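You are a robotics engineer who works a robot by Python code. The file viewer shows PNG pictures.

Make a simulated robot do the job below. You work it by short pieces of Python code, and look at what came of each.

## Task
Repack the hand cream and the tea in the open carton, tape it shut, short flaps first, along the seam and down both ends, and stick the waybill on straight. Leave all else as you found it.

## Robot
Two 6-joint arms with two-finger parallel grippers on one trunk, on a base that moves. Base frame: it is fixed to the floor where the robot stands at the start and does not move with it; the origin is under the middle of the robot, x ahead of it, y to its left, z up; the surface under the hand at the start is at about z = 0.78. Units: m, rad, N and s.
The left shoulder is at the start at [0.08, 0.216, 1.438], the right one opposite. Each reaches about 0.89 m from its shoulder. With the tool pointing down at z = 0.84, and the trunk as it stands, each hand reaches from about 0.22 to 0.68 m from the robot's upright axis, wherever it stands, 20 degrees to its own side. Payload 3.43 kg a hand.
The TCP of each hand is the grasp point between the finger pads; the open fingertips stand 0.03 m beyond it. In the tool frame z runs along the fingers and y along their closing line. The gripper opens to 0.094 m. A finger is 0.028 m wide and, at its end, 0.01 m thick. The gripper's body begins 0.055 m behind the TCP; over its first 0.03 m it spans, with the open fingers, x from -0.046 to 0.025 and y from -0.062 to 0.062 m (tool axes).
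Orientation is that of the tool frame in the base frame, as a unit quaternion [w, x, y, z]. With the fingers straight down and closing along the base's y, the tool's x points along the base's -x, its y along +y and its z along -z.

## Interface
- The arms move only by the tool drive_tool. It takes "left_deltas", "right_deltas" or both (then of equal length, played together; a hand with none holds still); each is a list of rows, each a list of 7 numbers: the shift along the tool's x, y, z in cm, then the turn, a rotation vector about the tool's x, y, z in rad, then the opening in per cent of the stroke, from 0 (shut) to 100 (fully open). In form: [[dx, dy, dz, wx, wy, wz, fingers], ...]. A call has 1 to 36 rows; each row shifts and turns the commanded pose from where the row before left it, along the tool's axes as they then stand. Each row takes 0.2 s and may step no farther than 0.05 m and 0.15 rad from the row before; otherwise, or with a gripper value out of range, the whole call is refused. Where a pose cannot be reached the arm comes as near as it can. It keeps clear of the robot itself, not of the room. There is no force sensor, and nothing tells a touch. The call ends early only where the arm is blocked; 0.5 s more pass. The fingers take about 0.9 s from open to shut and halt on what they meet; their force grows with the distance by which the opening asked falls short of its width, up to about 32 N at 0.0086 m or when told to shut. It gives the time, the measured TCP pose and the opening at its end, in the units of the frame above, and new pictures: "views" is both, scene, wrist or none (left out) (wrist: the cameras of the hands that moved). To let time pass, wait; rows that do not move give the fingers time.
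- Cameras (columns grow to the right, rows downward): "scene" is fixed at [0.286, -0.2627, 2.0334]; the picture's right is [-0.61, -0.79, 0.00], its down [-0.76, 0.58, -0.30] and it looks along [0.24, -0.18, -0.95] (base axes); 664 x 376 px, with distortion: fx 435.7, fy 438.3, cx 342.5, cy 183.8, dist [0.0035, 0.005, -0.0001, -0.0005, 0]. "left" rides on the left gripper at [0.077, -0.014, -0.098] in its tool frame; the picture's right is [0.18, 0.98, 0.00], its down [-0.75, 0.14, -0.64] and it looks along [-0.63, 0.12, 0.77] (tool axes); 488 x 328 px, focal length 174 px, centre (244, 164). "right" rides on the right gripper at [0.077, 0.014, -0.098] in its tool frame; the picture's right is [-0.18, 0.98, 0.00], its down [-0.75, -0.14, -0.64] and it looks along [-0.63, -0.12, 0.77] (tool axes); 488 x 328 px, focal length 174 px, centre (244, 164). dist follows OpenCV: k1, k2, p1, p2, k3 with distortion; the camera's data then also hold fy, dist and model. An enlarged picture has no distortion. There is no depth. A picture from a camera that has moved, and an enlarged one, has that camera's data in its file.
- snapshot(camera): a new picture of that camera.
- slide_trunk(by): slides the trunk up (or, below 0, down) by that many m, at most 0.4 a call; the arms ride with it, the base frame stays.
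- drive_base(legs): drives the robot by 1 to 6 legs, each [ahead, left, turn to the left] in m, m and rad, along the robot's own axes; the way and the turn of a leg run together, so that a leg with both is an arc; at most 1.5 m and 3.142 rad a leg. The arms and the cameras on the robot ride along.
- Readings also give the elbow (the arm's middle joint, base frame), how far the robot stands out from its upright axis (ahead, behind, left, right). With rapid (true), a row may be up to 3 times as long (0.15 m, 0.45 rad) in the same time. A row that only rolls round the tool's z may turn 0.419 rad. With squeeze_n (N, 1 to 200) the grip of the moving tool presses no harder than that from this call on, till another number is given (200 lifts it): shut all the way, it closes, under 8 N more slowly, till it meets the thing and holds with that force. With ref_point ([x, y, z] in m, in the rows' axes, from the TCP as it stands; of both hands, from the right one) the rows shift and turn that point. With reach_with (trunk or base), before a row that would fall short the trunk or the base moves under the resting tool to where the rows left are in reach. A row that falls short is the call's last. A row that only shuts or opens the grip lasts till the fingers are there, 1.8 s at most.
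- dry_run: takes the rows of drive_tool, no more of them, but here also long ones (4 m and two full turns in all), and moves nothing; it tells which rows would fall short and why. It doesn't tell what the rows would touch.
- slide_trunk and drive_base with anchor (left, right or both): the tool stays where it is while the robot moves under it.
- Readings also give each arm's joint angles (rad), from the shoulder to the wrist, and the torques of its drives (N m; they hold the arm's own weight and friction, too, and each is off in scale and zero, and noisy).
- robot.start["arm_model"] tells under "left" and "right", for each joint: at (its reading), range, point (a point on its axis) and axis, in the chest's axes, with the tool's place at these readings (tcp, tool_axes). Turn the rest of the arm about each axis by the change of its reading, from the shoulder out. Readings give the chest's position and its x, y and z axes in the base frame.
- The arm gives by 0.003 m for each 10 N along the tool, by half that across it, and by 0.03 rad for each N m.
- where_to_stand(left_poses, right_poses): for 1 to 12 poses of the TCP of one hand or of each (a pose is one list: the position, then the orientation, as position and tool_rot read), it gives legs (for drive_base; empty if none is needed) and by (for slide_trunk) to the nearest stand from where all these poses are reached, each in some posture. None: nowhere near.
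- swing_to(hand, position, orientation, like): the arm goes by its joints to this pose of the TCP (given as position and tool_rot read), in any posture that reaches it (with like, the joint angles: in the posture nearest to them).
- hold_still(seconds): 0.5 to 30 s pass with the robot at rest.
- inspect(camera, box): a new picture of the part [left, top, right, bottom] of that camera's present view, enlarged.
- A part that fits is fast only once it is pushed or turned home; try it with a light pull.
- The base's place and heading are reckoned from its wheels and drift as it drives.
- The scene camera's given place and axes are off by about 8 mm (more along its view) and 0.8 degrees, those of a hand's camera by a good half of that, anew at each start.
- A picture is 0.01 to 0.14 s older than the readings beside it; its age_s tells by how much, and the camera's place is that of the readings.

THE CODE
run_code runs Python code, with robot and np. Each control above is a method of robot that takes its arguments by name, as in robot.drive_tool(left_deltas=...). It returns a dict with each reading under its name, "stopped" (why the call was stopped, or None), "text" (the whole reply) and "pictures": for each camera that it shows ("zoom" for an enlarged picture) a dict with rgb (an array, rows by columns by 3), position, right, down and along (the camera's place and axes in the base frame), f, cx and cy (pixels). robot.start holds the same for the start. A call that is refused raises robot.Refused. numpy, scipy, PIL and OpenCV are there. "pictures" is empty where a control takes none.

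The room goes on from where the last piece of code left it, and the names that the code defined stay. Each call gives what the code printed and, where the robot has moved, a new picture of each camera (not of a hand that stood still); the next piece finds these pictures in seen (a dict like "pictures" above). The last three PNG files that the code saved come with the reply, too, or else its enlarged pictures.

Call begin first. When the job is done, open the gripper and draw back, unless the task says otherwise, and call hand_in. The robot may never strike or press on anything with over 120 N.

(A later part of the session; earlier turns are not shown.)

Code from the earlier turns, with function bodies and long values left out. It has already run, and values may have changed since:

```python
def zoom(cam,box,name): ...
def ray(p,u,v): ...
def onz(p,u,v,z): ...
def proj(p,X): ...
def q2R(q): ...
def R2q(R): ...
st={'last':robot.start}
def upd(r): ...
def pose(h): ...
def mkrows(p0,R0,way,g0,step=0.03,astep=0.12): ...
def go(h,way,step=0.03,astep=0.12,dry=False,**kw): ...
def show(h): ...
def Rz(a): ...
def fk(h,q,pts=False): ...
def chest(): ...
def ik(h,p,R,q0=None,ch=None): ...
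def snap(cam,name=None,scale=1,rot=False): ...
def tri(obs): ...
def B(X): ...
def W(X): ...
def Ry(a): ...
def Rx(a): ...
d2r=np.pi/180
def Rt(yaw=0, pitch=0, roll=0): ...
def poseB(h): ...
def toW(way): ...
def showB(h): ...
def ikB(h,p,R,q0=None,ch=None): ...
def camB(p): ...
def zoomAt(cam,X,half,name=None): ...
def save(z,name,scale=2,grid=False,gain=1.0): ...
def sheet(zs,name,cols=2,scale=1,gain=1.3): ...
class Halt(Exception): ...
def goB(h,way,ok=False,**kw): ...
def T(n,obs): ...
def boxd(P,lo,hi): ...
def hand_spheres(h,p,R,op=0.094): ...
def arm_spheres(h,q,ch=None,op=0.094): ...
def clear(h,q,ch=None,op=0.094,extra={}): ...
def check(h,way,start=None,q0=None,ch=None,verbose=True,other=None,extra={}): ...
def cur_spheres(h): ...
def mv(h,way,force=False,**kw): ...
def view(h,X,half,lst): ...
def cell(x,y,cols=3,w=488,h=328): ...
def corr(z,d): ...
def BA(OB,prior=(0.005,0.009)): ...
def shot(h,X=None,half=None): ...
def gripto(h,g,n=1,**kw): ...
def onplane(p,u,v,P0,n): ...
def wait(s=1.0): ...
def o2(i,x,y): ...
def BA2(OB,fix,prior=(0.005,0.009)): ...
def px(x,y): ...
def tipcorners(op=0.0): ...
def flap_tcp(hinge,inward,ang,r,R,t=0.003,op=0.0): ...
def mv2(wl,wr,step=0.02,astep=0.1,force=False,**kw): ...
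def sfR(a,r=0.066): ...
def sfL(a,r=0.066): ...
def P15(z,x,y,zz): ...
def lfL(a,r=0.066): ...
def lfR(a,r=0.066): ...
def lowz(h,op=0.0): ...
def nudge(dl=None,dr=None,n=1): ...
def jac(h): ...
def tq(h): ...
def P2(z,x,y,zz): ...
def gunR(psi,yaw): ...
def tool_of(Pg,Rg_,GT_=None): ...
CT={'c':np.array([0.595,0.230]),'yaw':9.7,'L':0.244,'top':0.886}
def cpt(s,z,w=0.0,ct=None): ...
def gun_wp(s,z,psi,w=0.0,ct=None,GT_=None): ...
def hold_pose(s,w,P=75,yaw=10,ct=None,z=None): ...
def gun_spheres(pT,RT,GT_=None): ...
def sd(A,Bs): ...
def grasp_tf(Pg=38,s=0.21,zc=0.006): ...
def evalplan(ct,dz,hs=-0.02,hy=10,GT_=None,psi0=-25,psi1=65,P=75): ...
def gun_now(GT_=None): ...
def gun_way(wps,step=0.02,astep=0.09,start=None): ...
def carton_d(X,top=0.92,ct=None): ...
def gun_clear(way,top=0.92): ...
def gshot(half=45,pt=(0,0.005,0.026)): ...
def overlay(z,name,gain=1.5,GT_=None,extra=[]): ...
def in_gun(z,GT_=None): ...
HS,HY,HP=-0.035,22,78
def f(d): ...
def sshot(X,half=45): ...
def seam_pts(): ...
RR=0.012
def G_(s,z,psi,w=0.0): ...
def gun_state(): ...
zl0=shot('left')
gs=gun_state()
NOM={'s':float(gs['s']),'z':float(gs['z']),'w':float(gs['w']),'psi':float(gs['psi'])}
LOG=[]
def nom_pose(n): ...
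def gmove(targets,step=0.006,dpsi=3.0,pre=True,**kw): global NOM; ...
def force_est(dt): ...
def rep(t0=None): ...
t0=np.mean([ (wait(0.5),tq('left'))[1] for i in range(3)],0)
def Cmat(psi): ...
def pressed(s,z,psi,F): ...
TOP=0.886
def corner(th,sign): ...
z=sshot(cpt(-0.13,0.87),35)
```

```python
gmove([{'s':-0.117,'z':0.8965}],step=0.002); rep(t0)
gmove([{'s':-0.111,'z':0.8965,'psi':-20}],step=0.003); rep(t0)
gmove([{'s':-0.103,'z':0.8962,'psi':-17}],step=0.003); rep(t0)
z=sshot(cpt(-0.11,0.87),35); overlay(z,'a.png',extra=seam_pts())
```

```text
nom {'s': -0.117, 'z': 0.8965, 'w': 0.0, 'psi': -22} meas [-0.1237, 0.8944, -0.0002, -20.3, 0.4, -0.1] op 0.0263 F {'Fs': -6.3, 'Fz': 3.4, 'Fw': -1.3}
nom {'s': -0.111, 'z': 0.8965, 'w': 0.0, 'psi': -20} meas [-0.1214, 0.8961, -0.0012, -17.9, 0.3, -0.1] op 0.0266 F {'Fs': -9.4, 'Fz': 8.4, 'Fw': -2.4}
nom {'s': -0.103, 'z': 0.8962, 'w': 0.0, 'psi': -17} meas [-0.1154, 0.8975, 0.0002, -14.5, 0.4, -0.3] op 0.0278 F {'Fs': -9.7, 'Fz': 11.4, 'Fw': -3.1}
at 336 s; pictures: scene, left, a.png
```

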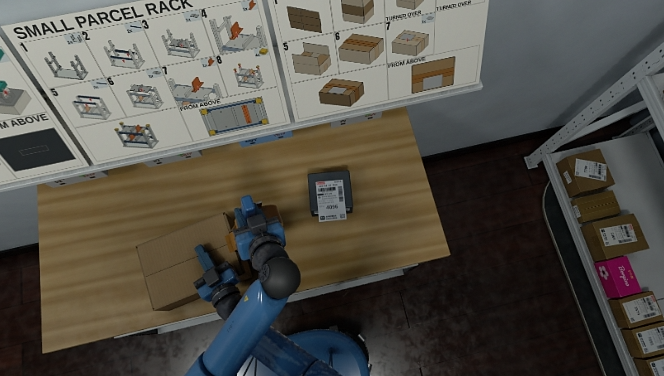

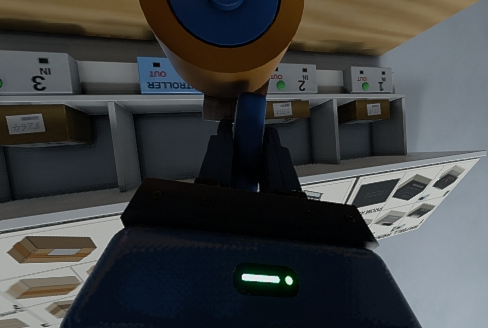

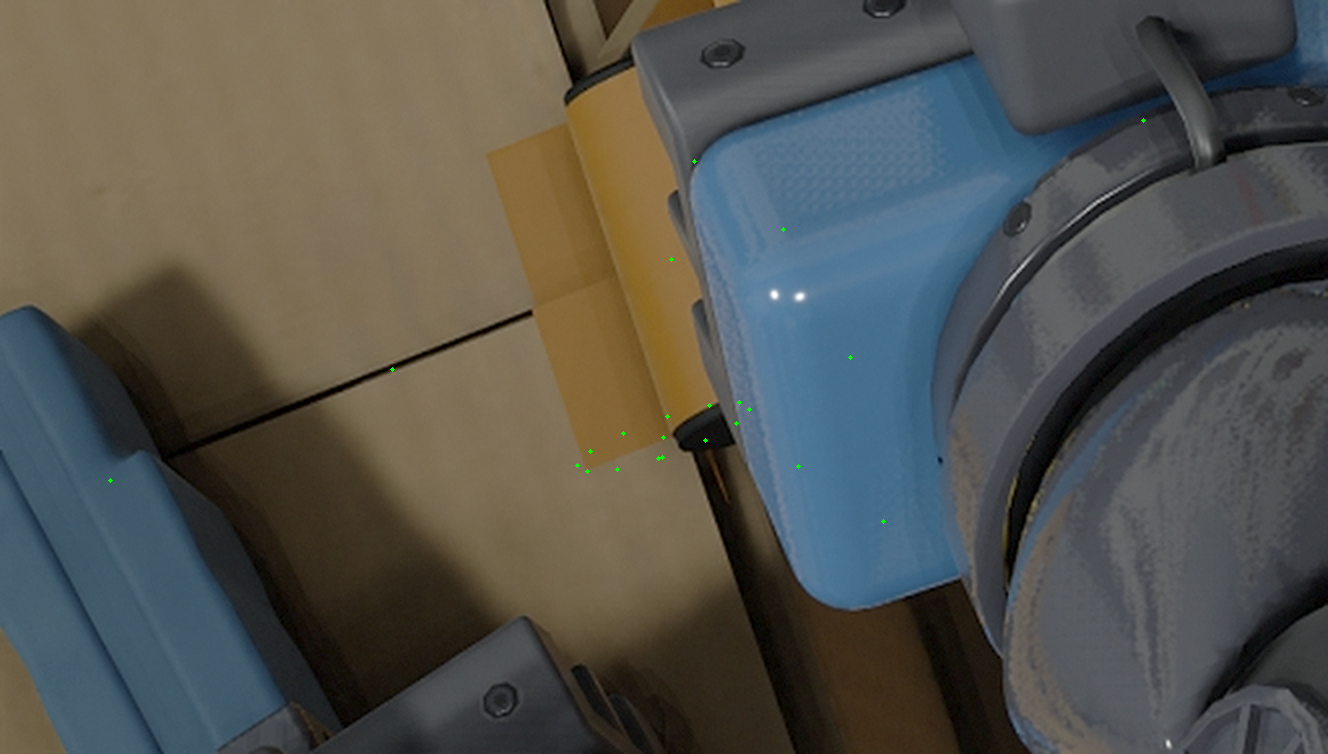

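```python
gmove([{'s':-0.121,'z':0.8965,'psi':-20}],step=0.004); rep(t0)
z=sshot(cpt(-0.11,0.87),35); overlay(z,'a.png',extra=seam_pts())
for zz in(0.899,0.9015,0.904):
    gmove([{'z':zz,'s':-0.119}],step=0.003); rep(t0)
z=sshot(cpt(-0.11,0.87),35); overlay(z,'b.png',extra=seam_pts())
zl1=shot('left'); sheet([zl0,zl1],'c.png',scale=1.5,gain=1.6); print(lowz('right'),tq('right'))
```

```text
nom {'s': -0.121, 'z': 0.8965, 'w': 0.0, 'psi': -20} meas [-0.1241, 0.8953, -0.0006, -19.2, 0.2, -0.1] op 0.0265 F {'Fs': -2.7, 'Fz': 3.2, 'Fw': -1.9}
nom {'s': -0.119, 'z': 0.899, 'w': 0.0, 'psi': -20} meas [-0.1217, 0.8995, -0.0, -19.3, 0.2, -0.2] op 0.0264 F {'Fs': -3.0, 'Fz': 4.6, 'Fw': -2.4}
nom {'s': -0.119, 'z': 0.9015, 'w': 0.0, 'psi': -20} meas [-0.1191, 0.9019, -0.0001, -20.0, 0.1, -0.1] op 0.0264 F {'Fs': -1.1, 'Fz': 3.6, 'Fw': -1.9}
nom {'s': -0.119, 'z': 0.904, 'w': 0.0, 'psi': -20} meas [-0.1195, 0.9036, -0.0007, -20.0, 0.2, 0.0] op 0.0264 F {'Fs': 0.2, 'Fz': 2.7, 'Fw': -2.6}
0.8835704336751525 [ 0.47  4.9   2.42  0.42 -0.02 -0.03]
at 339 s; pictures: scene, left, a.png, b.png, c.png
```

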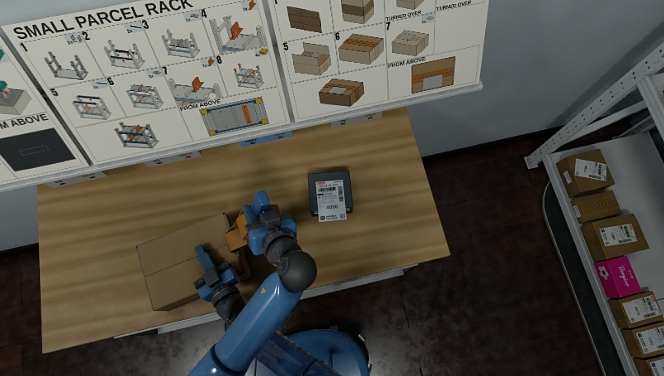

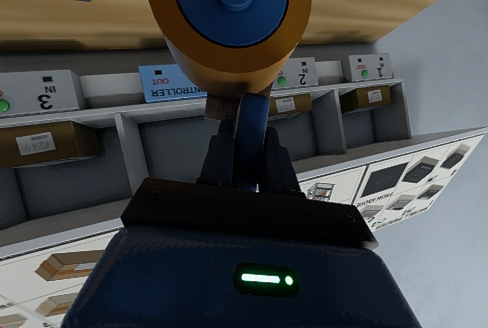

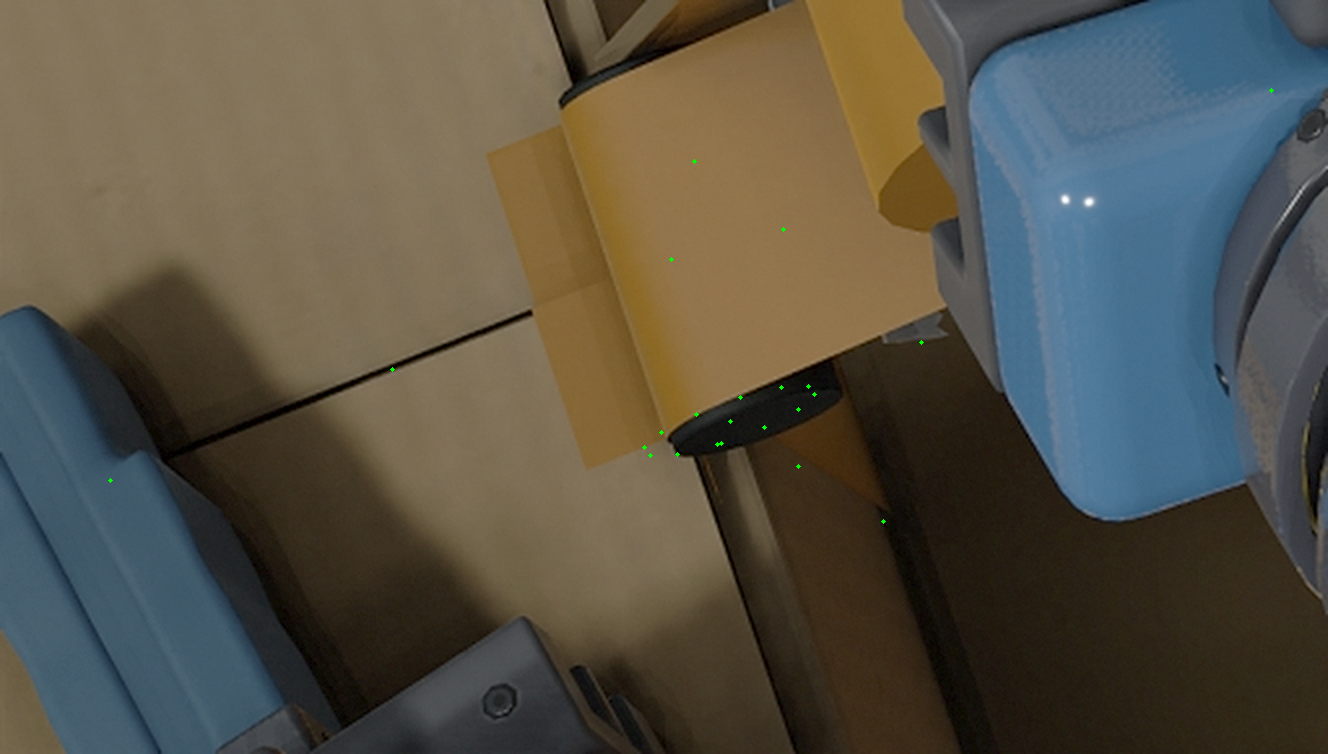

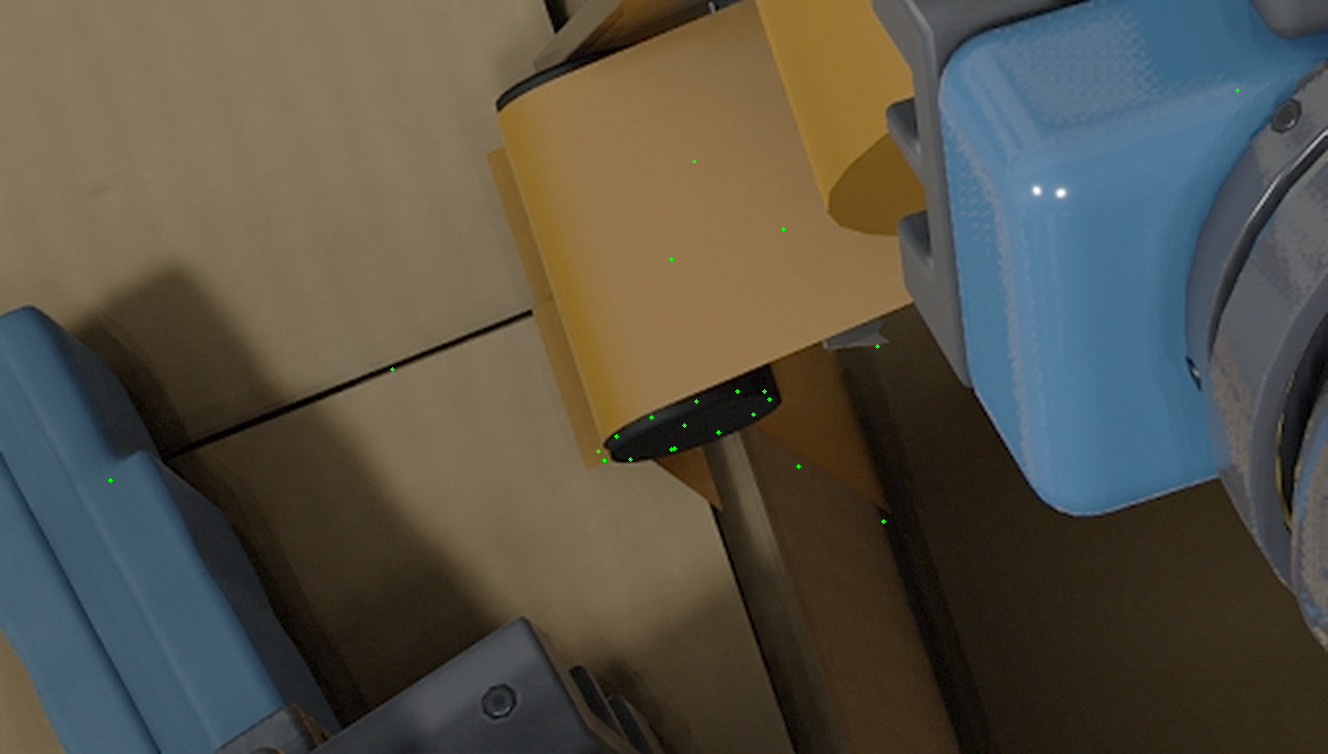

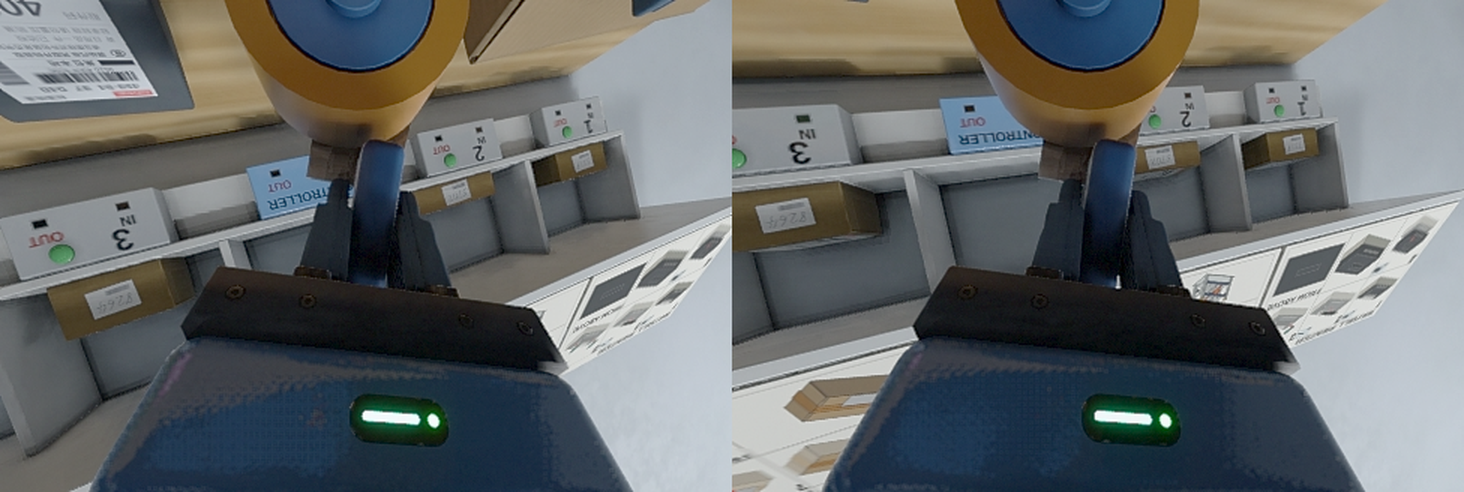

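```python
gmove([{'s':-0.112,'z':0.9035}],step=0.003); wait(0.5); rep(t0)
t1=np.mean([(wait(0.5),tq('left'))[1] for i in range(3)],0); rep(t1)
for zz in(0.901,0.899,0.897,0.895):
    gmove([{'z':zz}],step=0.003); rep(t1); print('   ',tq('left')-t1)
z=sshot(cpt(-0.10,0.87),35); overlay(z,'b.png',extra=seam_pts())
```

```text
nom {'s': -0.112, 'z': 0.9035, 'w': 0.0, 'psi': -20} meas [-0.1122, 0.9028, -0.0001, -19.9, 0.2, -0.2] op 0.0264 F {'Fs': -0.0, 'Fz': 2.8, 'Fw': -2.5}
nom {'s': -0.112, 'z': 0.9035, 'w': 0.0, 'psi': -20} meas [-0.1122, 0.9029, -0.0001, -19.9, 0.2, -0.2] op 0.0264 F {'Fs': -0.0, 'Fz': 0.0, 'Fw': -0.1}
nom {'s': -0.112, 'z': 0.901, 'w': 0.0, 'psi': -20} meas [-0.1107, 0.902, 0.0014, -20.2, 0.1, -0.3] op 0.0264 F {'Fs': -0.4, 'Fz': 1.6, 'Fw': 0.2}
    [-0.5    -0.9    -0.88    0.2767 -0.2033  0.0667]
nom {'s': -0.112, 'z': 0.899, 'w': 0.0, 'psi': -20} meas [-0.1105, 0.9007, 0.0006, -20.6, 0.3, -0.3] op 0.0264 F {'Fs': -0.7, 'Fz': 4.4, 'Fw': 0.1}
    [-0.33   -2.94   -1.2     0.7867 -0.3333  0.2967]
nom {'s': -0.112, 'z': 0.897, 'w': 0.0, 'psi': -20} meas [-0.1106, 0.8998, 0.0005, -20.7, 0.2, -0.1] op 0.0264 F {'Fs': 0.1, 'Fz': 4.0, 'Fw': 0.5}
    [ 0.28   -1.44   -1.04    0.9667 -0.2433  0.3567]
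nom {'s': -0.112, 'z': 0.895, 'w': 0.0, 'psi': -20} meas [-0.1089, 0.8983, 0.0005, -20.9, 0.1, -0.3] op 0.0264 F {'Fs': -0.8, 'Fz': 5.5, 'Fw': 0.3}
    [-0.41   -2.75   -1.97    1.0367 -0.4333  0.3667]
at 344 s; pictures: scene, left, b.png
```

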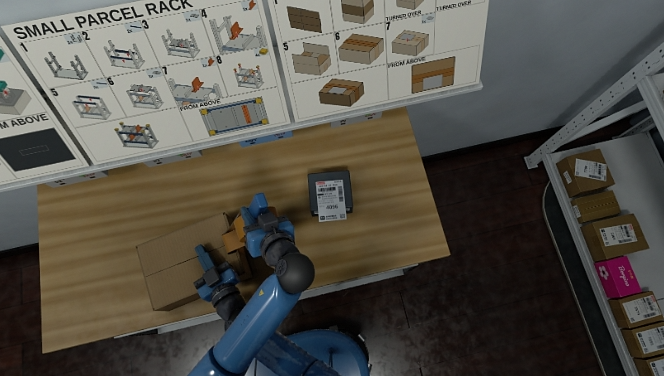

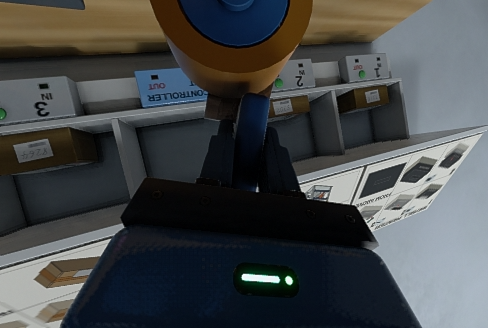

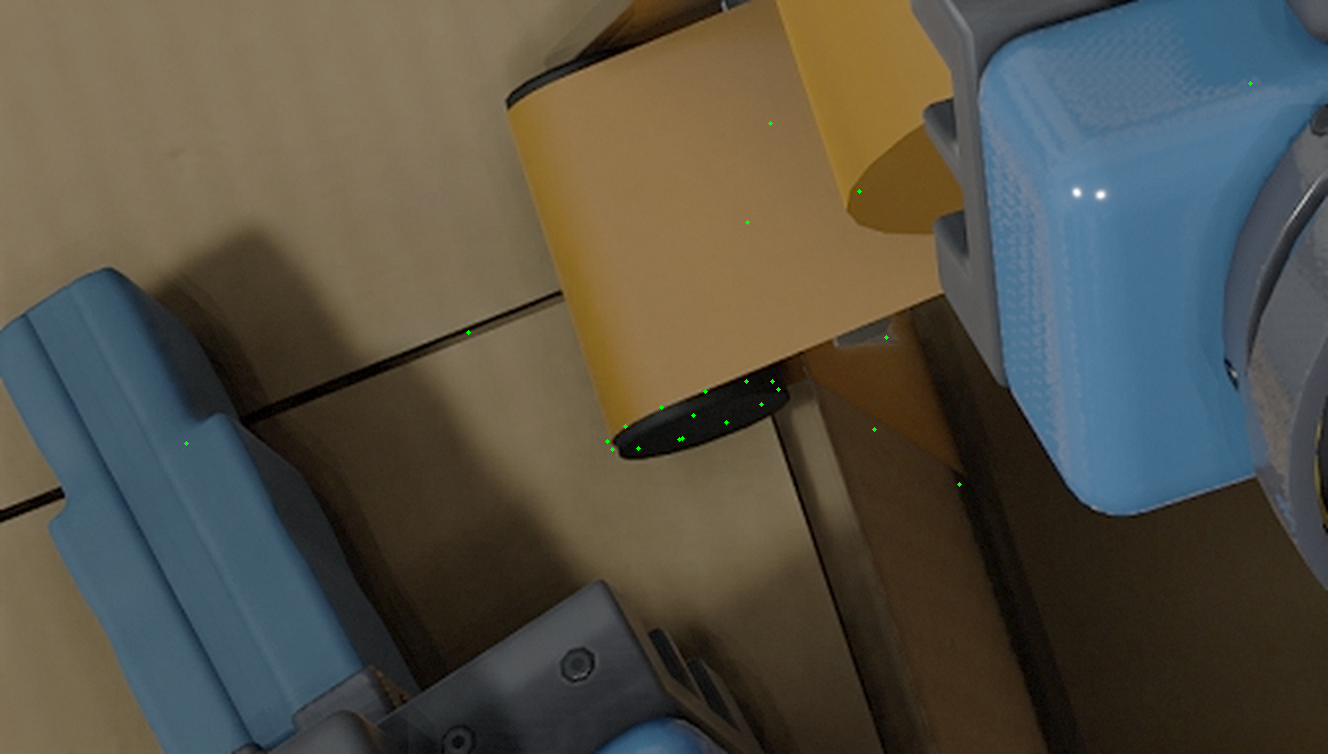

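```python
for zz in(0.8935,0.892):
    gmove([{'z':zz}],step=0.003); rep(t1); print('   ',tq('left')-t1)
for s in(-0.105,-0.097,-0.088):
    gmove([{'s':s}],step=0.003); rep(t1)
z=sshot(cpt(-0.09,0.87),35); overlay(z,'b.png',extra=seam_pts())
```

```text
nom {'s': -0.112, 'z': 0.8935, 'w': 0.0, 'psi': -20} meas [-0.1092, 0.8985, 0.0009, -21.2, 0.3, -0.3] op 0.0264 F {'Fs': -1.6, 'Fz': 9.2, 'Fw': -0.8}
    [ 0.43   -4.93   -2.59    1.4667 -0.4733  0.5767]
nom {'s': -0.112, 'z': 0.892, 'w': 0.0, 'psi': -20} meas [-0.1083, 0.8989, -0.0007, -21.4, 0.2, -0.3] op 0.0264 F {'Fs': -1.5, 'Fz': 9.5, 'Fw': -0.4}
    [ 0.5    -4.48   -2.85    1.5767 -0.5633  0.6867]
nom {'s': -0.105, 'z': 0.892, 'w': 0.0, 'psi': -20} meas [-0.1012, 0.8988, -0.0014, -21.3, 0.2, -0.2] op 0.0264 F {'Fs': -1.5, 'Fz': 9.6, 'Fw': -0.5}
nom {'s': -0.097, 'z': 0.892, 'w': 0.0, 'psi': -20} meas [-0.0929, 0.8969, -0.001, -21.3, 0.1, -0.3] op 0.0264 F {'Fs': -1.9, 'Fz': 10.4, 'Fw': -0.8}
nom {'s': -0.088, 'z': 0.892, 'w': 0.0, 'psi': -20} meas [-0.0831, 0.898, 0.0001, -21.5, 0.1, -0.2] op 0.0264 F {'Fs': -2.0, 'Fz': 11.2, 'Fw': -1.2}
at 348 s; pictures: scene, left, b.png
```

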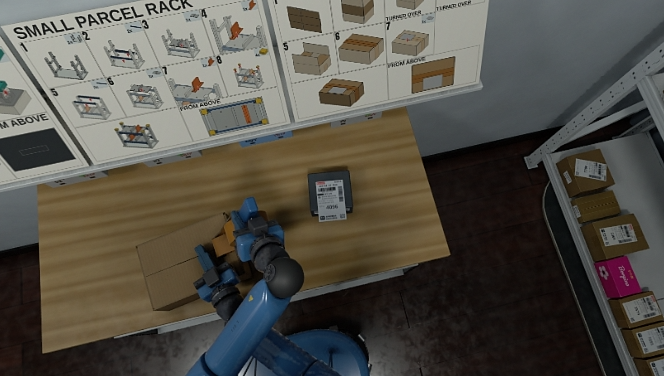

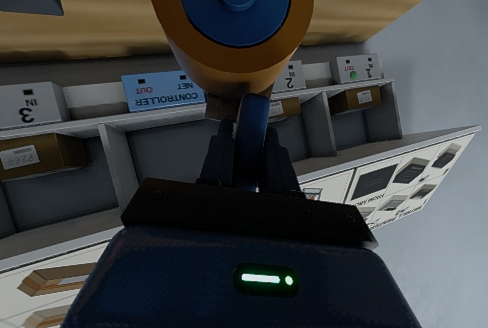

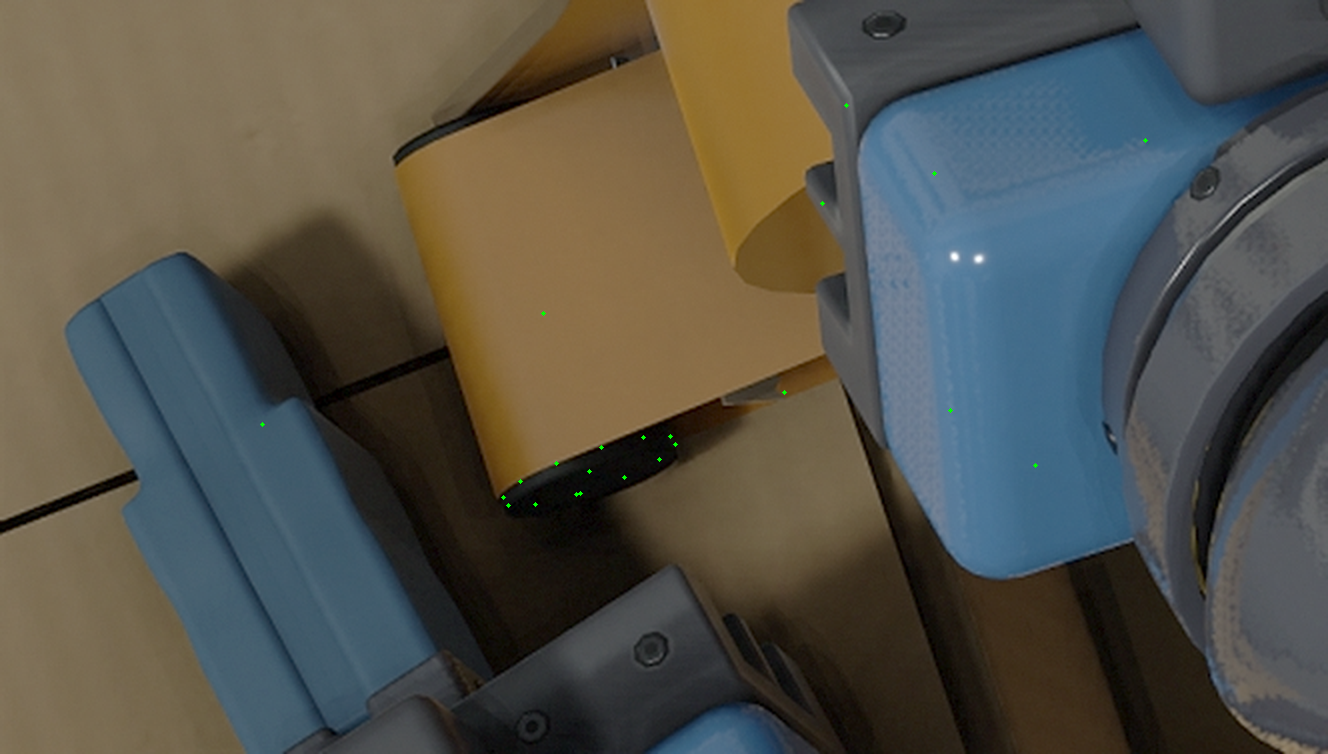

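```python
pr,Rr=poseB('right')
p2,R2=hold_pose(HS,-0.052,HP,HY,z=0.894)
mv('right',[(pr+[0,0,0.008],None,0,0.004)])
t0r=tq('right'); print(lowz('right')); rep(t1)
mv('right',[(p2,R2,0,0.012)])
t0r=tq('right'); print(lowz('right'))
for i in range(8):
    nudge(None,[0,0,-0.002]); d=tq('right')-t0r; print(round(lowz('right'),4),d)
    if d[2]<-4.2: break
rep(t1)
z=sshot(cpt(-0.05,0.87),50); overlay(z,'b.png',extra=seam_pts())
```

```text
right p [0.5882 0.1863 0.9089] x [-0.195 -0.075 -0.978] z [ 0.907  0.367 -0.208] open 0.0 q [-0.8  -0.02  0.    1.24 -1.82 -0.44  1.94] tq [0.32, 9.16, -1.11, 6.31, -0.3, -0.58, -0.05]
0.8889211621162116
nom {'s': -0.088, 'z': 0.892, 'w': 0.0, 'psi': -20} meas [-0.082, 0.8981, -0.0003, -21.6, 0.0, -0.2] op 0.0264 F {'Fs': -1.8, 'Fz': 11.4, 'Fw': -1.3}
right p [0.5284 0.1766 0.9133] x [-0.195 -0.075 -0.978] z [ 0.907  0.367 -0.208] open 0.0 q [-0.94 -0.15  0.    1.4  -1.7  -0.56  1.86] tq [0.6, 7.22, -1.09, 6.81, -0.52, -0.43, 0.03]
0.8933211621162116
0.8893 [-0.72 -0.52 -0.21 -0.02 -0.17 -0.02]
0.8889 [-0.02 -0.86 -0.05 -0.01 -0.09 -0.04]
0.8876 [-0.46 -0.26  0.04  0.02 -0.19 -0.07]
0.8858 [-0.52 -0.36 -0.23  0.07 -0.15 -0.09]
0.884 [-0.7  -1.43 -1.49  0.41 -0.02 -0.08]
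0.8848 [-0.56 -3.17 -3.48  0.81  0.35 -0.08]
0.8847 [-0.48 -5.4  -6.33  1.36  0.9  -0.08]
nom {'s': -0.088, 'z': 0.892, 'w': 0.0, 'psi': -20} meas [-0.082, 0.898, -0.0002, -21.6, 0.2, -0.2] op 0.0264 F {'Fs': -1.5, 'Fz': 10.9, 'Fw': -1.2}
at 355 s; pictures: scene, right, b.png
```

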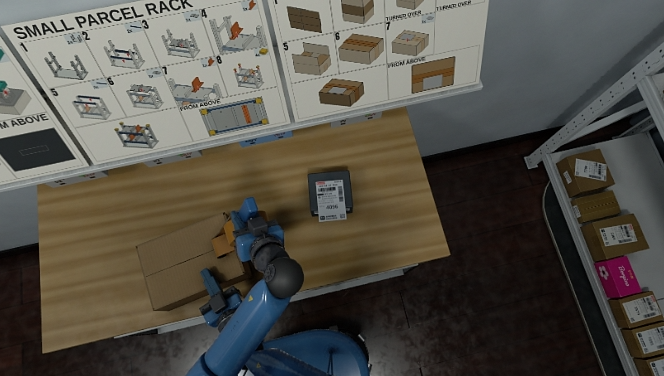

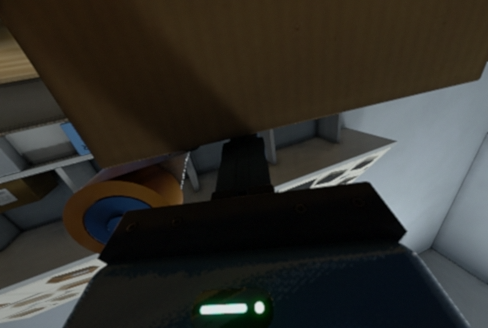

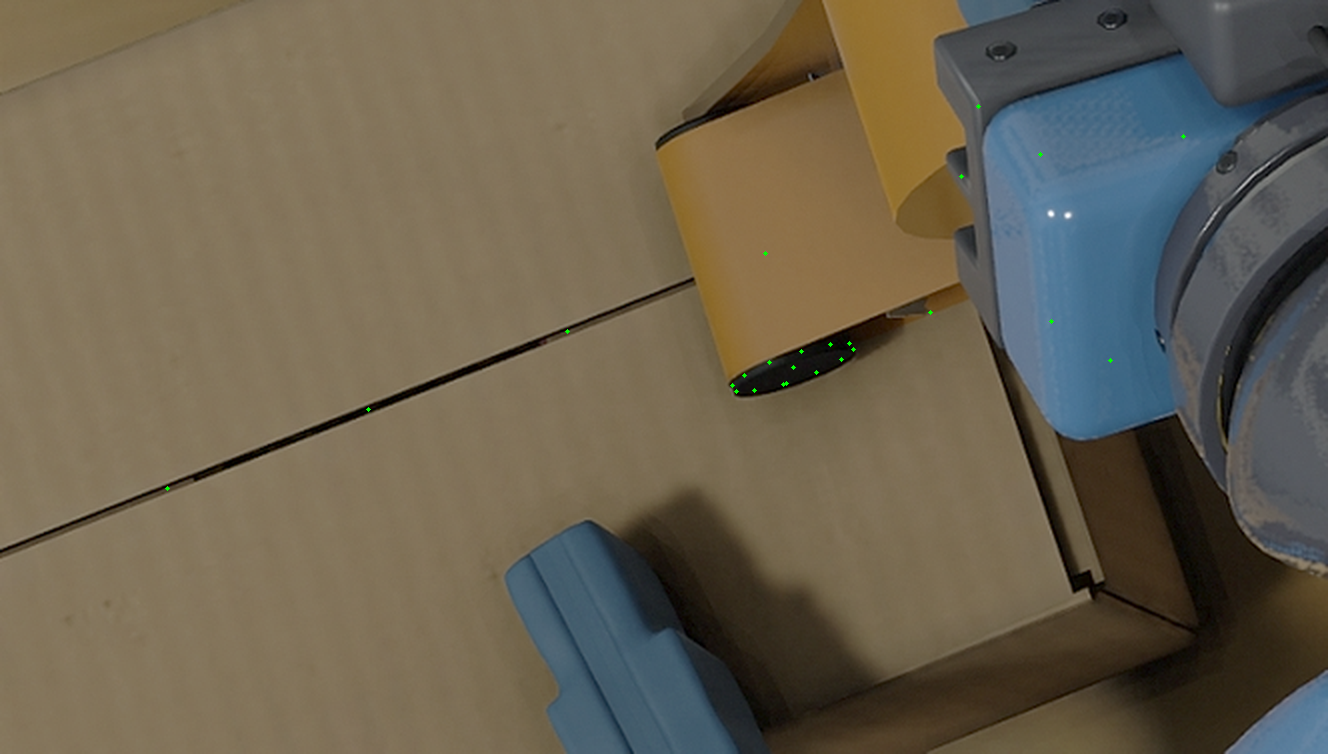

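```python
ZT=0.8982
for s,psi in[(-0.07,-15),(-0.055,-9),(-0.04,-3),(-0.02,3),(0.0,9)]:
    gmove([pressed(s,ZT,psi,(-1.5,10))],step=0.004,dpsi=2); rep()
z=sshot(cpt(-0.05,0.87),50); overlay(z,'b.png',extra=seam_pts())
```

```text
nom {'s': np.float64(-0.0736), 'z': np.float64(0.8936), 'w': 0.0, 'psi': -15} meas [-0.0695, 0.8967, -0.0003, -16.0, 0.3, -0.0] op 0.0264 F [-0.14 12.97  4.26 -0.27  0.21  0.41]
nom {'s': np.float64(-0.0571), 'z': np.float64(0.8946), 'w': 0.0, 'psi': -9} meas [-0.0565, 0.8977, 0.0001, -9.5, -0.1, -0.4] op 0.0264 F [-0.13 11.82  3.86 -0.31  0.01  0.26]
nom {'s': np.float64(-0.0405), 'z': np.float64(0.8952), 'w': 0.0, 'psi': -3} meas [-0.0403, 0.897, -0.0011, -3.2, -0.1, -0.1] op 0.0264 F [-0.43  9.45  4.15 -0.43  0.45  0.12]
nom {'s': np.float64(-0.0188), 'z': np.float64(0.8955), 'w': 0.0, 'psi': 3} meas [-0.0214, 0.8976, 0.0, 3.1, 0.2, -0.1] op 0.0264 F [-0.36  6.87  3.55 -0.49  0.1   0.01]
nom {'s': np.float64(0.0029), 'z': np.float64(0.8954), 'w': 0.0, 'psi': 9} meas [0.0011, 0.8994, 0.0013, 9.7, 0.3, -0.4] op 0.0264 F [-0.88  5.95  3.77 -0.5   0.06 -0.08]
at 362 s; pictures: scene, left, b.png
```

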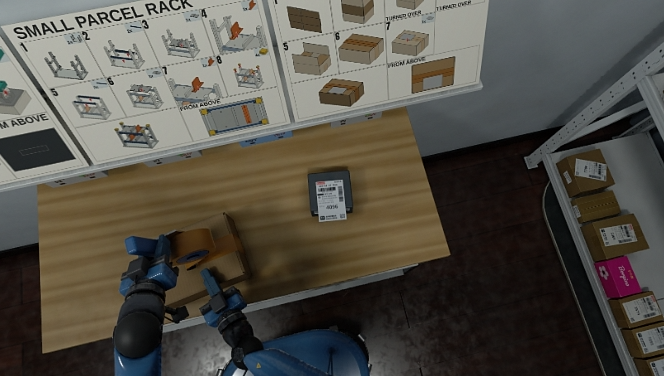

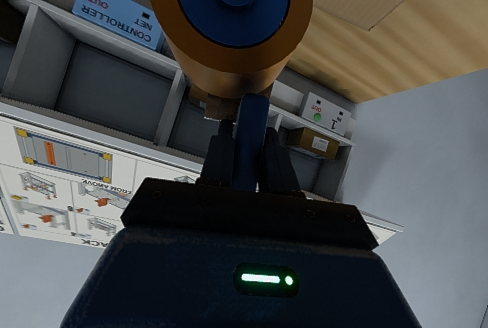

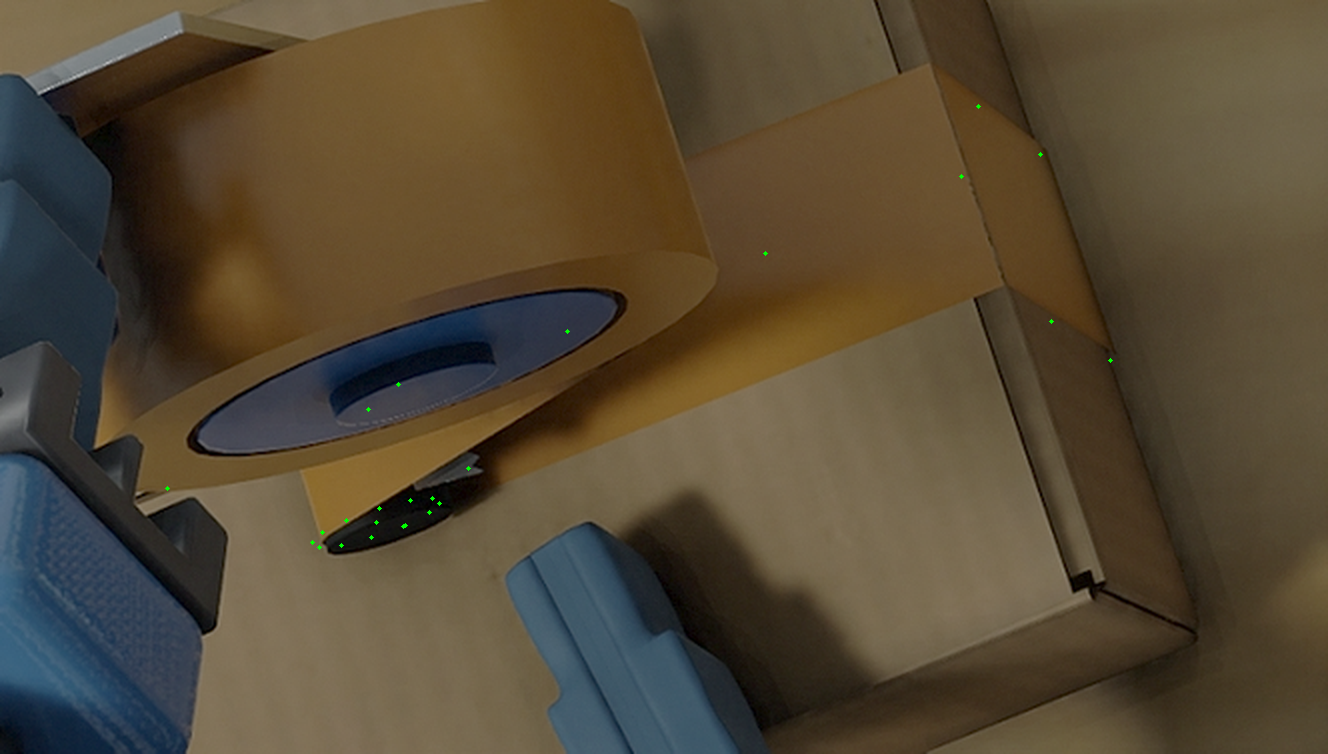

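```python
for s,psi,F in[(0.022,15,10),(0.045,22,9.5),(0.068,29,8.5),(0.088,37,7),(0.104,46,6)]:
    gmove([pressed(s,ZT,psi,(-1.2,F))],step=0.004,dpsi=2); rep()
z=sshot(cpt(0.03,0.87),70); overlay(z,'b.png',extra=seam_pts())
```

```text
nom {'s': np.float64(0.026), 'z': np.float64(0.895), 'w': 0.0, 'psi': 15} meas [0.0244, 0.8975, -0.0007, 15.8, -0.1, -0.3] op 0.0264 F [-0.85  4.68  4.17 -0.45  0.3  -0.18]
nom {'s': np.float64(0.0506), 'z': np.float64(0.8943), 'w': 0.0, 'psi': 22} meas [0.0466, 0.8973, -0.0007, 23.1, 0.2, -0.2] op 0.0264 F [-0.78  3.76  3.59 -0.62  0.37 -0.4 ]
nom {'s': np.float64(0.0745), 'z': np.float64(0.8936), 'w': 0.0, 'psi': 29} meas [0.0711, 0.8966, -0.0001, 30.3, -0.0, -0.2] op 0.0264 F [-0.17  3.88  4.2  -0.68  0.31 -0.55]
nom {'s': np.float64(0.0946), 'z': np.float64(0.8929), 'w': 0.0, 'psi': 37} meas [0.0904, 0.895, -0.0033, 38.5, 0.1, -0.1] op 0.0264 F [ 0.01  5.85  4.57 -0.44  0.53 -0.56]
nom {'s': np.float64(0.1103), 'z': np.float64(0.892), 'w': 0.0, 'psi': 46} meas [0.1063, 0.8949, 0.0, 47.5, 0.3, -0.2] op 0.0264 F [-0.93  7.76  5.45 -0.09  0.34 -0.5 ]
at 370 s; pictures: scene, left, b.png
```

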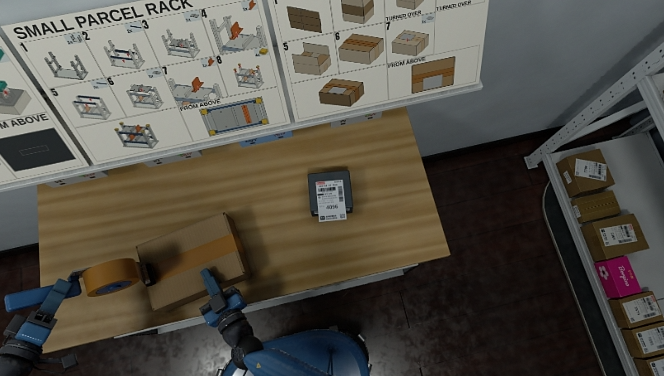

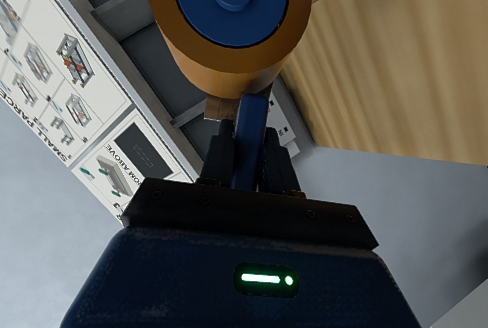

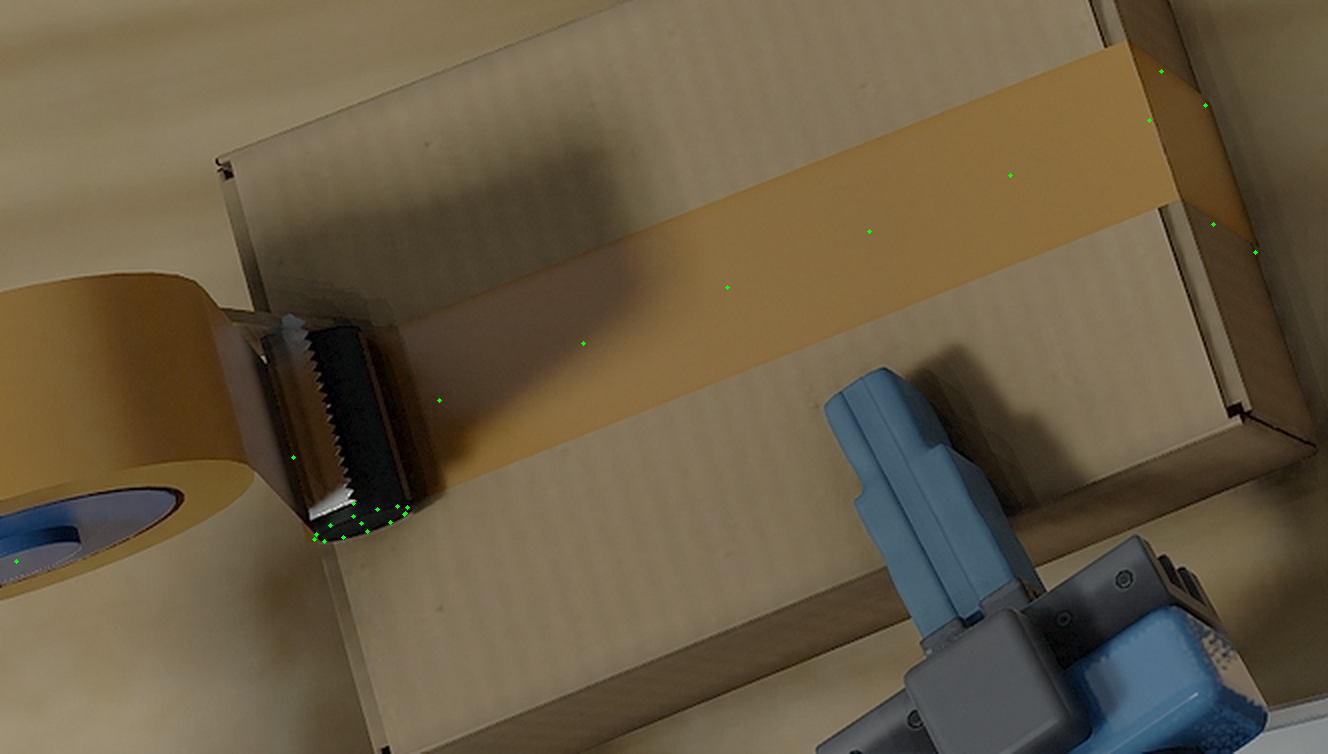

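```python
BZ=-0.0025
gmove([pressed(0.113,ZT+BZ,52,(-1.0,5.5))],step=0.003,dpsi=2); rep()
for th,psi in[(90,55),(70,57),(50,59),(30,61),(15,63),(0,65)]:
    p,n=corner(th,1); tang=np.array([-n[1],n[0]])
    gmove([pressed(p[0],p[1]+BZ,psi,n*5.2+tang*1.0)],step=0.003,dpsi=2); rep()
gmove([pressed(0.1338,0.868,65,(5.2,1.0))],step=0.003); rep()
z=sshot(cpt(0.10,0.87),50); overlay(z,'b.png',extra=seam_pts())
```

```text
nom {'s': np.float64(0.1186), 'z': np.float64(0.8892), 'w': 0.0, 'psi': 52} meas [0.1149, 0.8946, 0.0, 54.1, 0.4, -0.3] op 0.0264 F [-0.52  7.43  5.1  -0.51  0.31 -0.76]
nom {'s': np.float64(0.1223), 'z': np.float64(0.8888), 'w': 0.0, 'psi': 55} meas [0.1191, 0.8936, -0.002, 57.0, 0.4, -0.2] op 0.0264 F [ 0.02  8.73  5.54 -0.17  0.25 -0.77]
nom {'s': np.float64(0.1245), 'z': np.float64(0.8893), 'w': 0.0, 'psi': 57} meas [0.1226, 0.8944, -0.0019, 58.6, 0.4, -0.1] op 0.0264 F [-0.15 10.26  5.04  0.1   0.34 -0.66]
nom {'s': np.float64(0.126), 'z': np.float64(0.889), 'w': 0.0, 'psi': 59} meas [0.1244, 0.8932, -0.0017, 60.6, 0.2, -0.2] op 0.0264 F [-0.84  9.2   5.26 -0.11 -0.14 -0.61]
nom {'s': np.float64(0.1313), 'z': np.float64(0.8832), 'w': 0.0, 'psi': 61} meas [0.133, 0.8873, -0.0008, 61.9, -0.1, -0.0] op 0.0264 F [-2.15  6.64  3.31 -0.11 -1.15 -0.59]
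nom {'s': np.float64(0.1312), 'z': np.float64(0.8822), 'w': 0.0, 'psi': 63} meas [0.1326, 0.8872, -0.0014, 64.1, 0.2, -0.1] op 0.0264 F [-2.51  7.75  4.5  -0.16 -0.79 -0.53]
nom {'s': np.float64(0.1305), 'z': np.float64(0.881), 'w': 0.0, 'psi': 65} meas [0.1325, 0.8876, -0.0002, 66.5, 0.1, -0.3] op 0.0264 F [-3.26  6.08  2.96 -0.65 -1.23 -0.69]
nom {'s': np.float64(0.1305), 'z': np.float64(0.8705), 'w': 0.0, 'psi': 65} meas [0.134, 0.8819, 0.0018, 67.2, -0.4, -0.5] op 0.0273 F [-5.35  2.88  1.32 -1.56 -2.   -1.04]
at 376 s; pictures: scene, left, b.png
```

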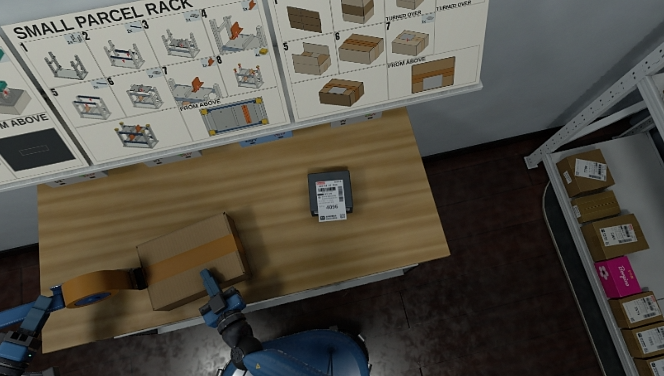

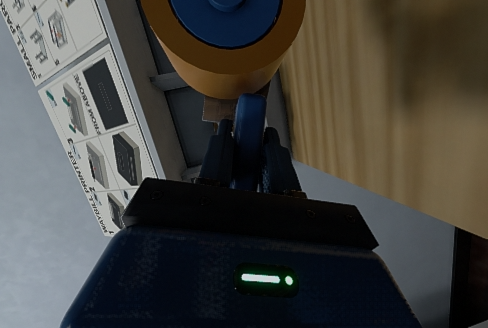

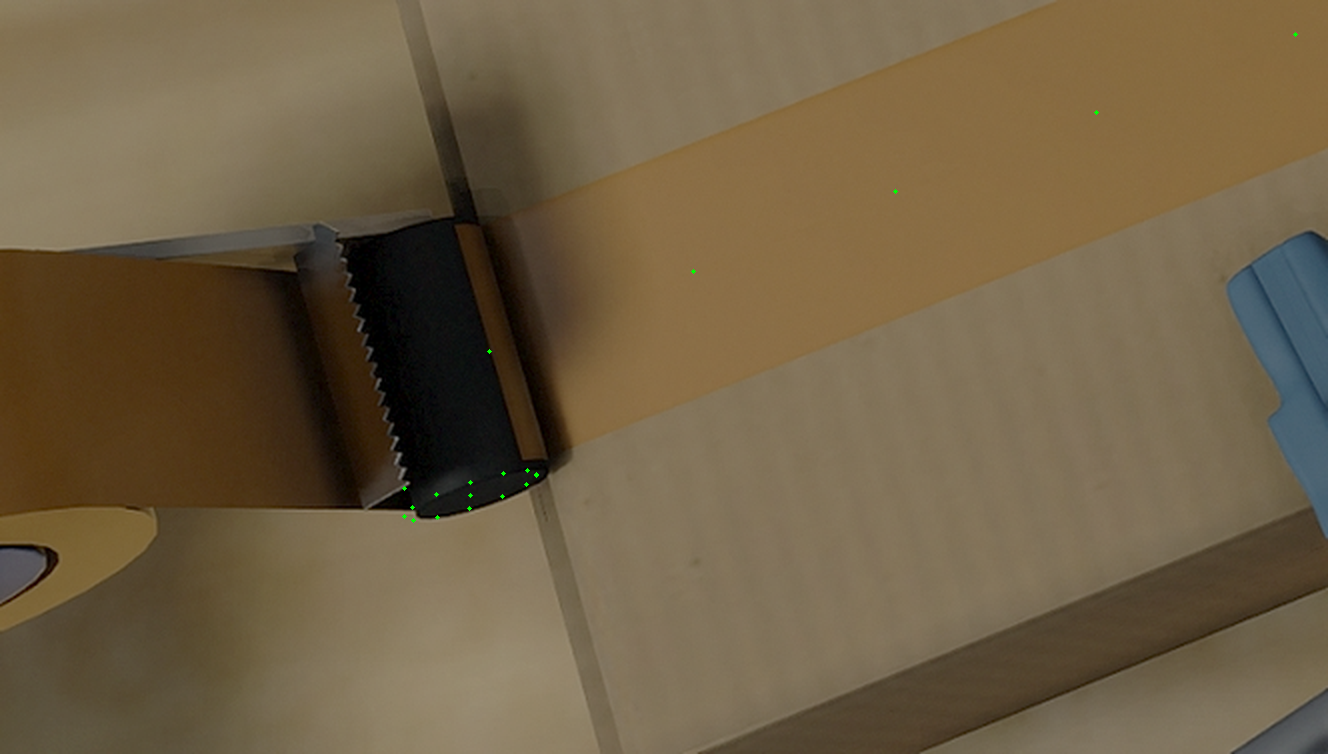

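```python
gmove([{'s':0.1335,'z':0.882}],step=0.004); rep()
gmove([{'s':0.1365,'z':0.882}],step=0.003); rep()
gmove([{'s':0.1365,'z':0.877}],step=0.003); rep()
gmove([{'s':0.1365,'z':0.872}],step=0.003); rep()
z=sshot(cpt(0.10,0.87),50); overlay(z,'b.png',extra=seam_pts())
```

```text
nom {'s': 0.1335, 'z': 0.882, 'w': 0.0, 'psi': 65} meas [0.1332, 0.884, 0.001, 65.9, -0.0, -0.2] op 0.0264 F [-1.84  8.91  4.63  0.31 -0.81 -0.39]
nom {'s': 0.1365, 'z': 0.882, 'w': 0.0, 'psi': 65} meas [0.1378, 0.878, 0.0007, 64.9, 0.1, -0.2] op 0.0262 F [-0.14 13.02  6.4   2.12 -0.27  0.28]
nom {'s': 0.1365, 'z': 0.877, 'w': 0.0, 'psi': 65} meas [0.1369, 0.8744, 0.0004, 65.0, 0.2, -0.1] op 0.0262 F [-0.73 11.72  5.8   2.18 -0.52  0.22]
nom {'s': 0.1365, 'z': 0.872, 'w': 0.0, 'psi': 65} meas [0.1359, 0.8694, 0.0019, 65.2, 0.2, -0.1] op 0.0262 F [-0.67 12.32  6.27  2.12 -0.52  0.34]
at 380 s; pictures: scene, left, b.png
```

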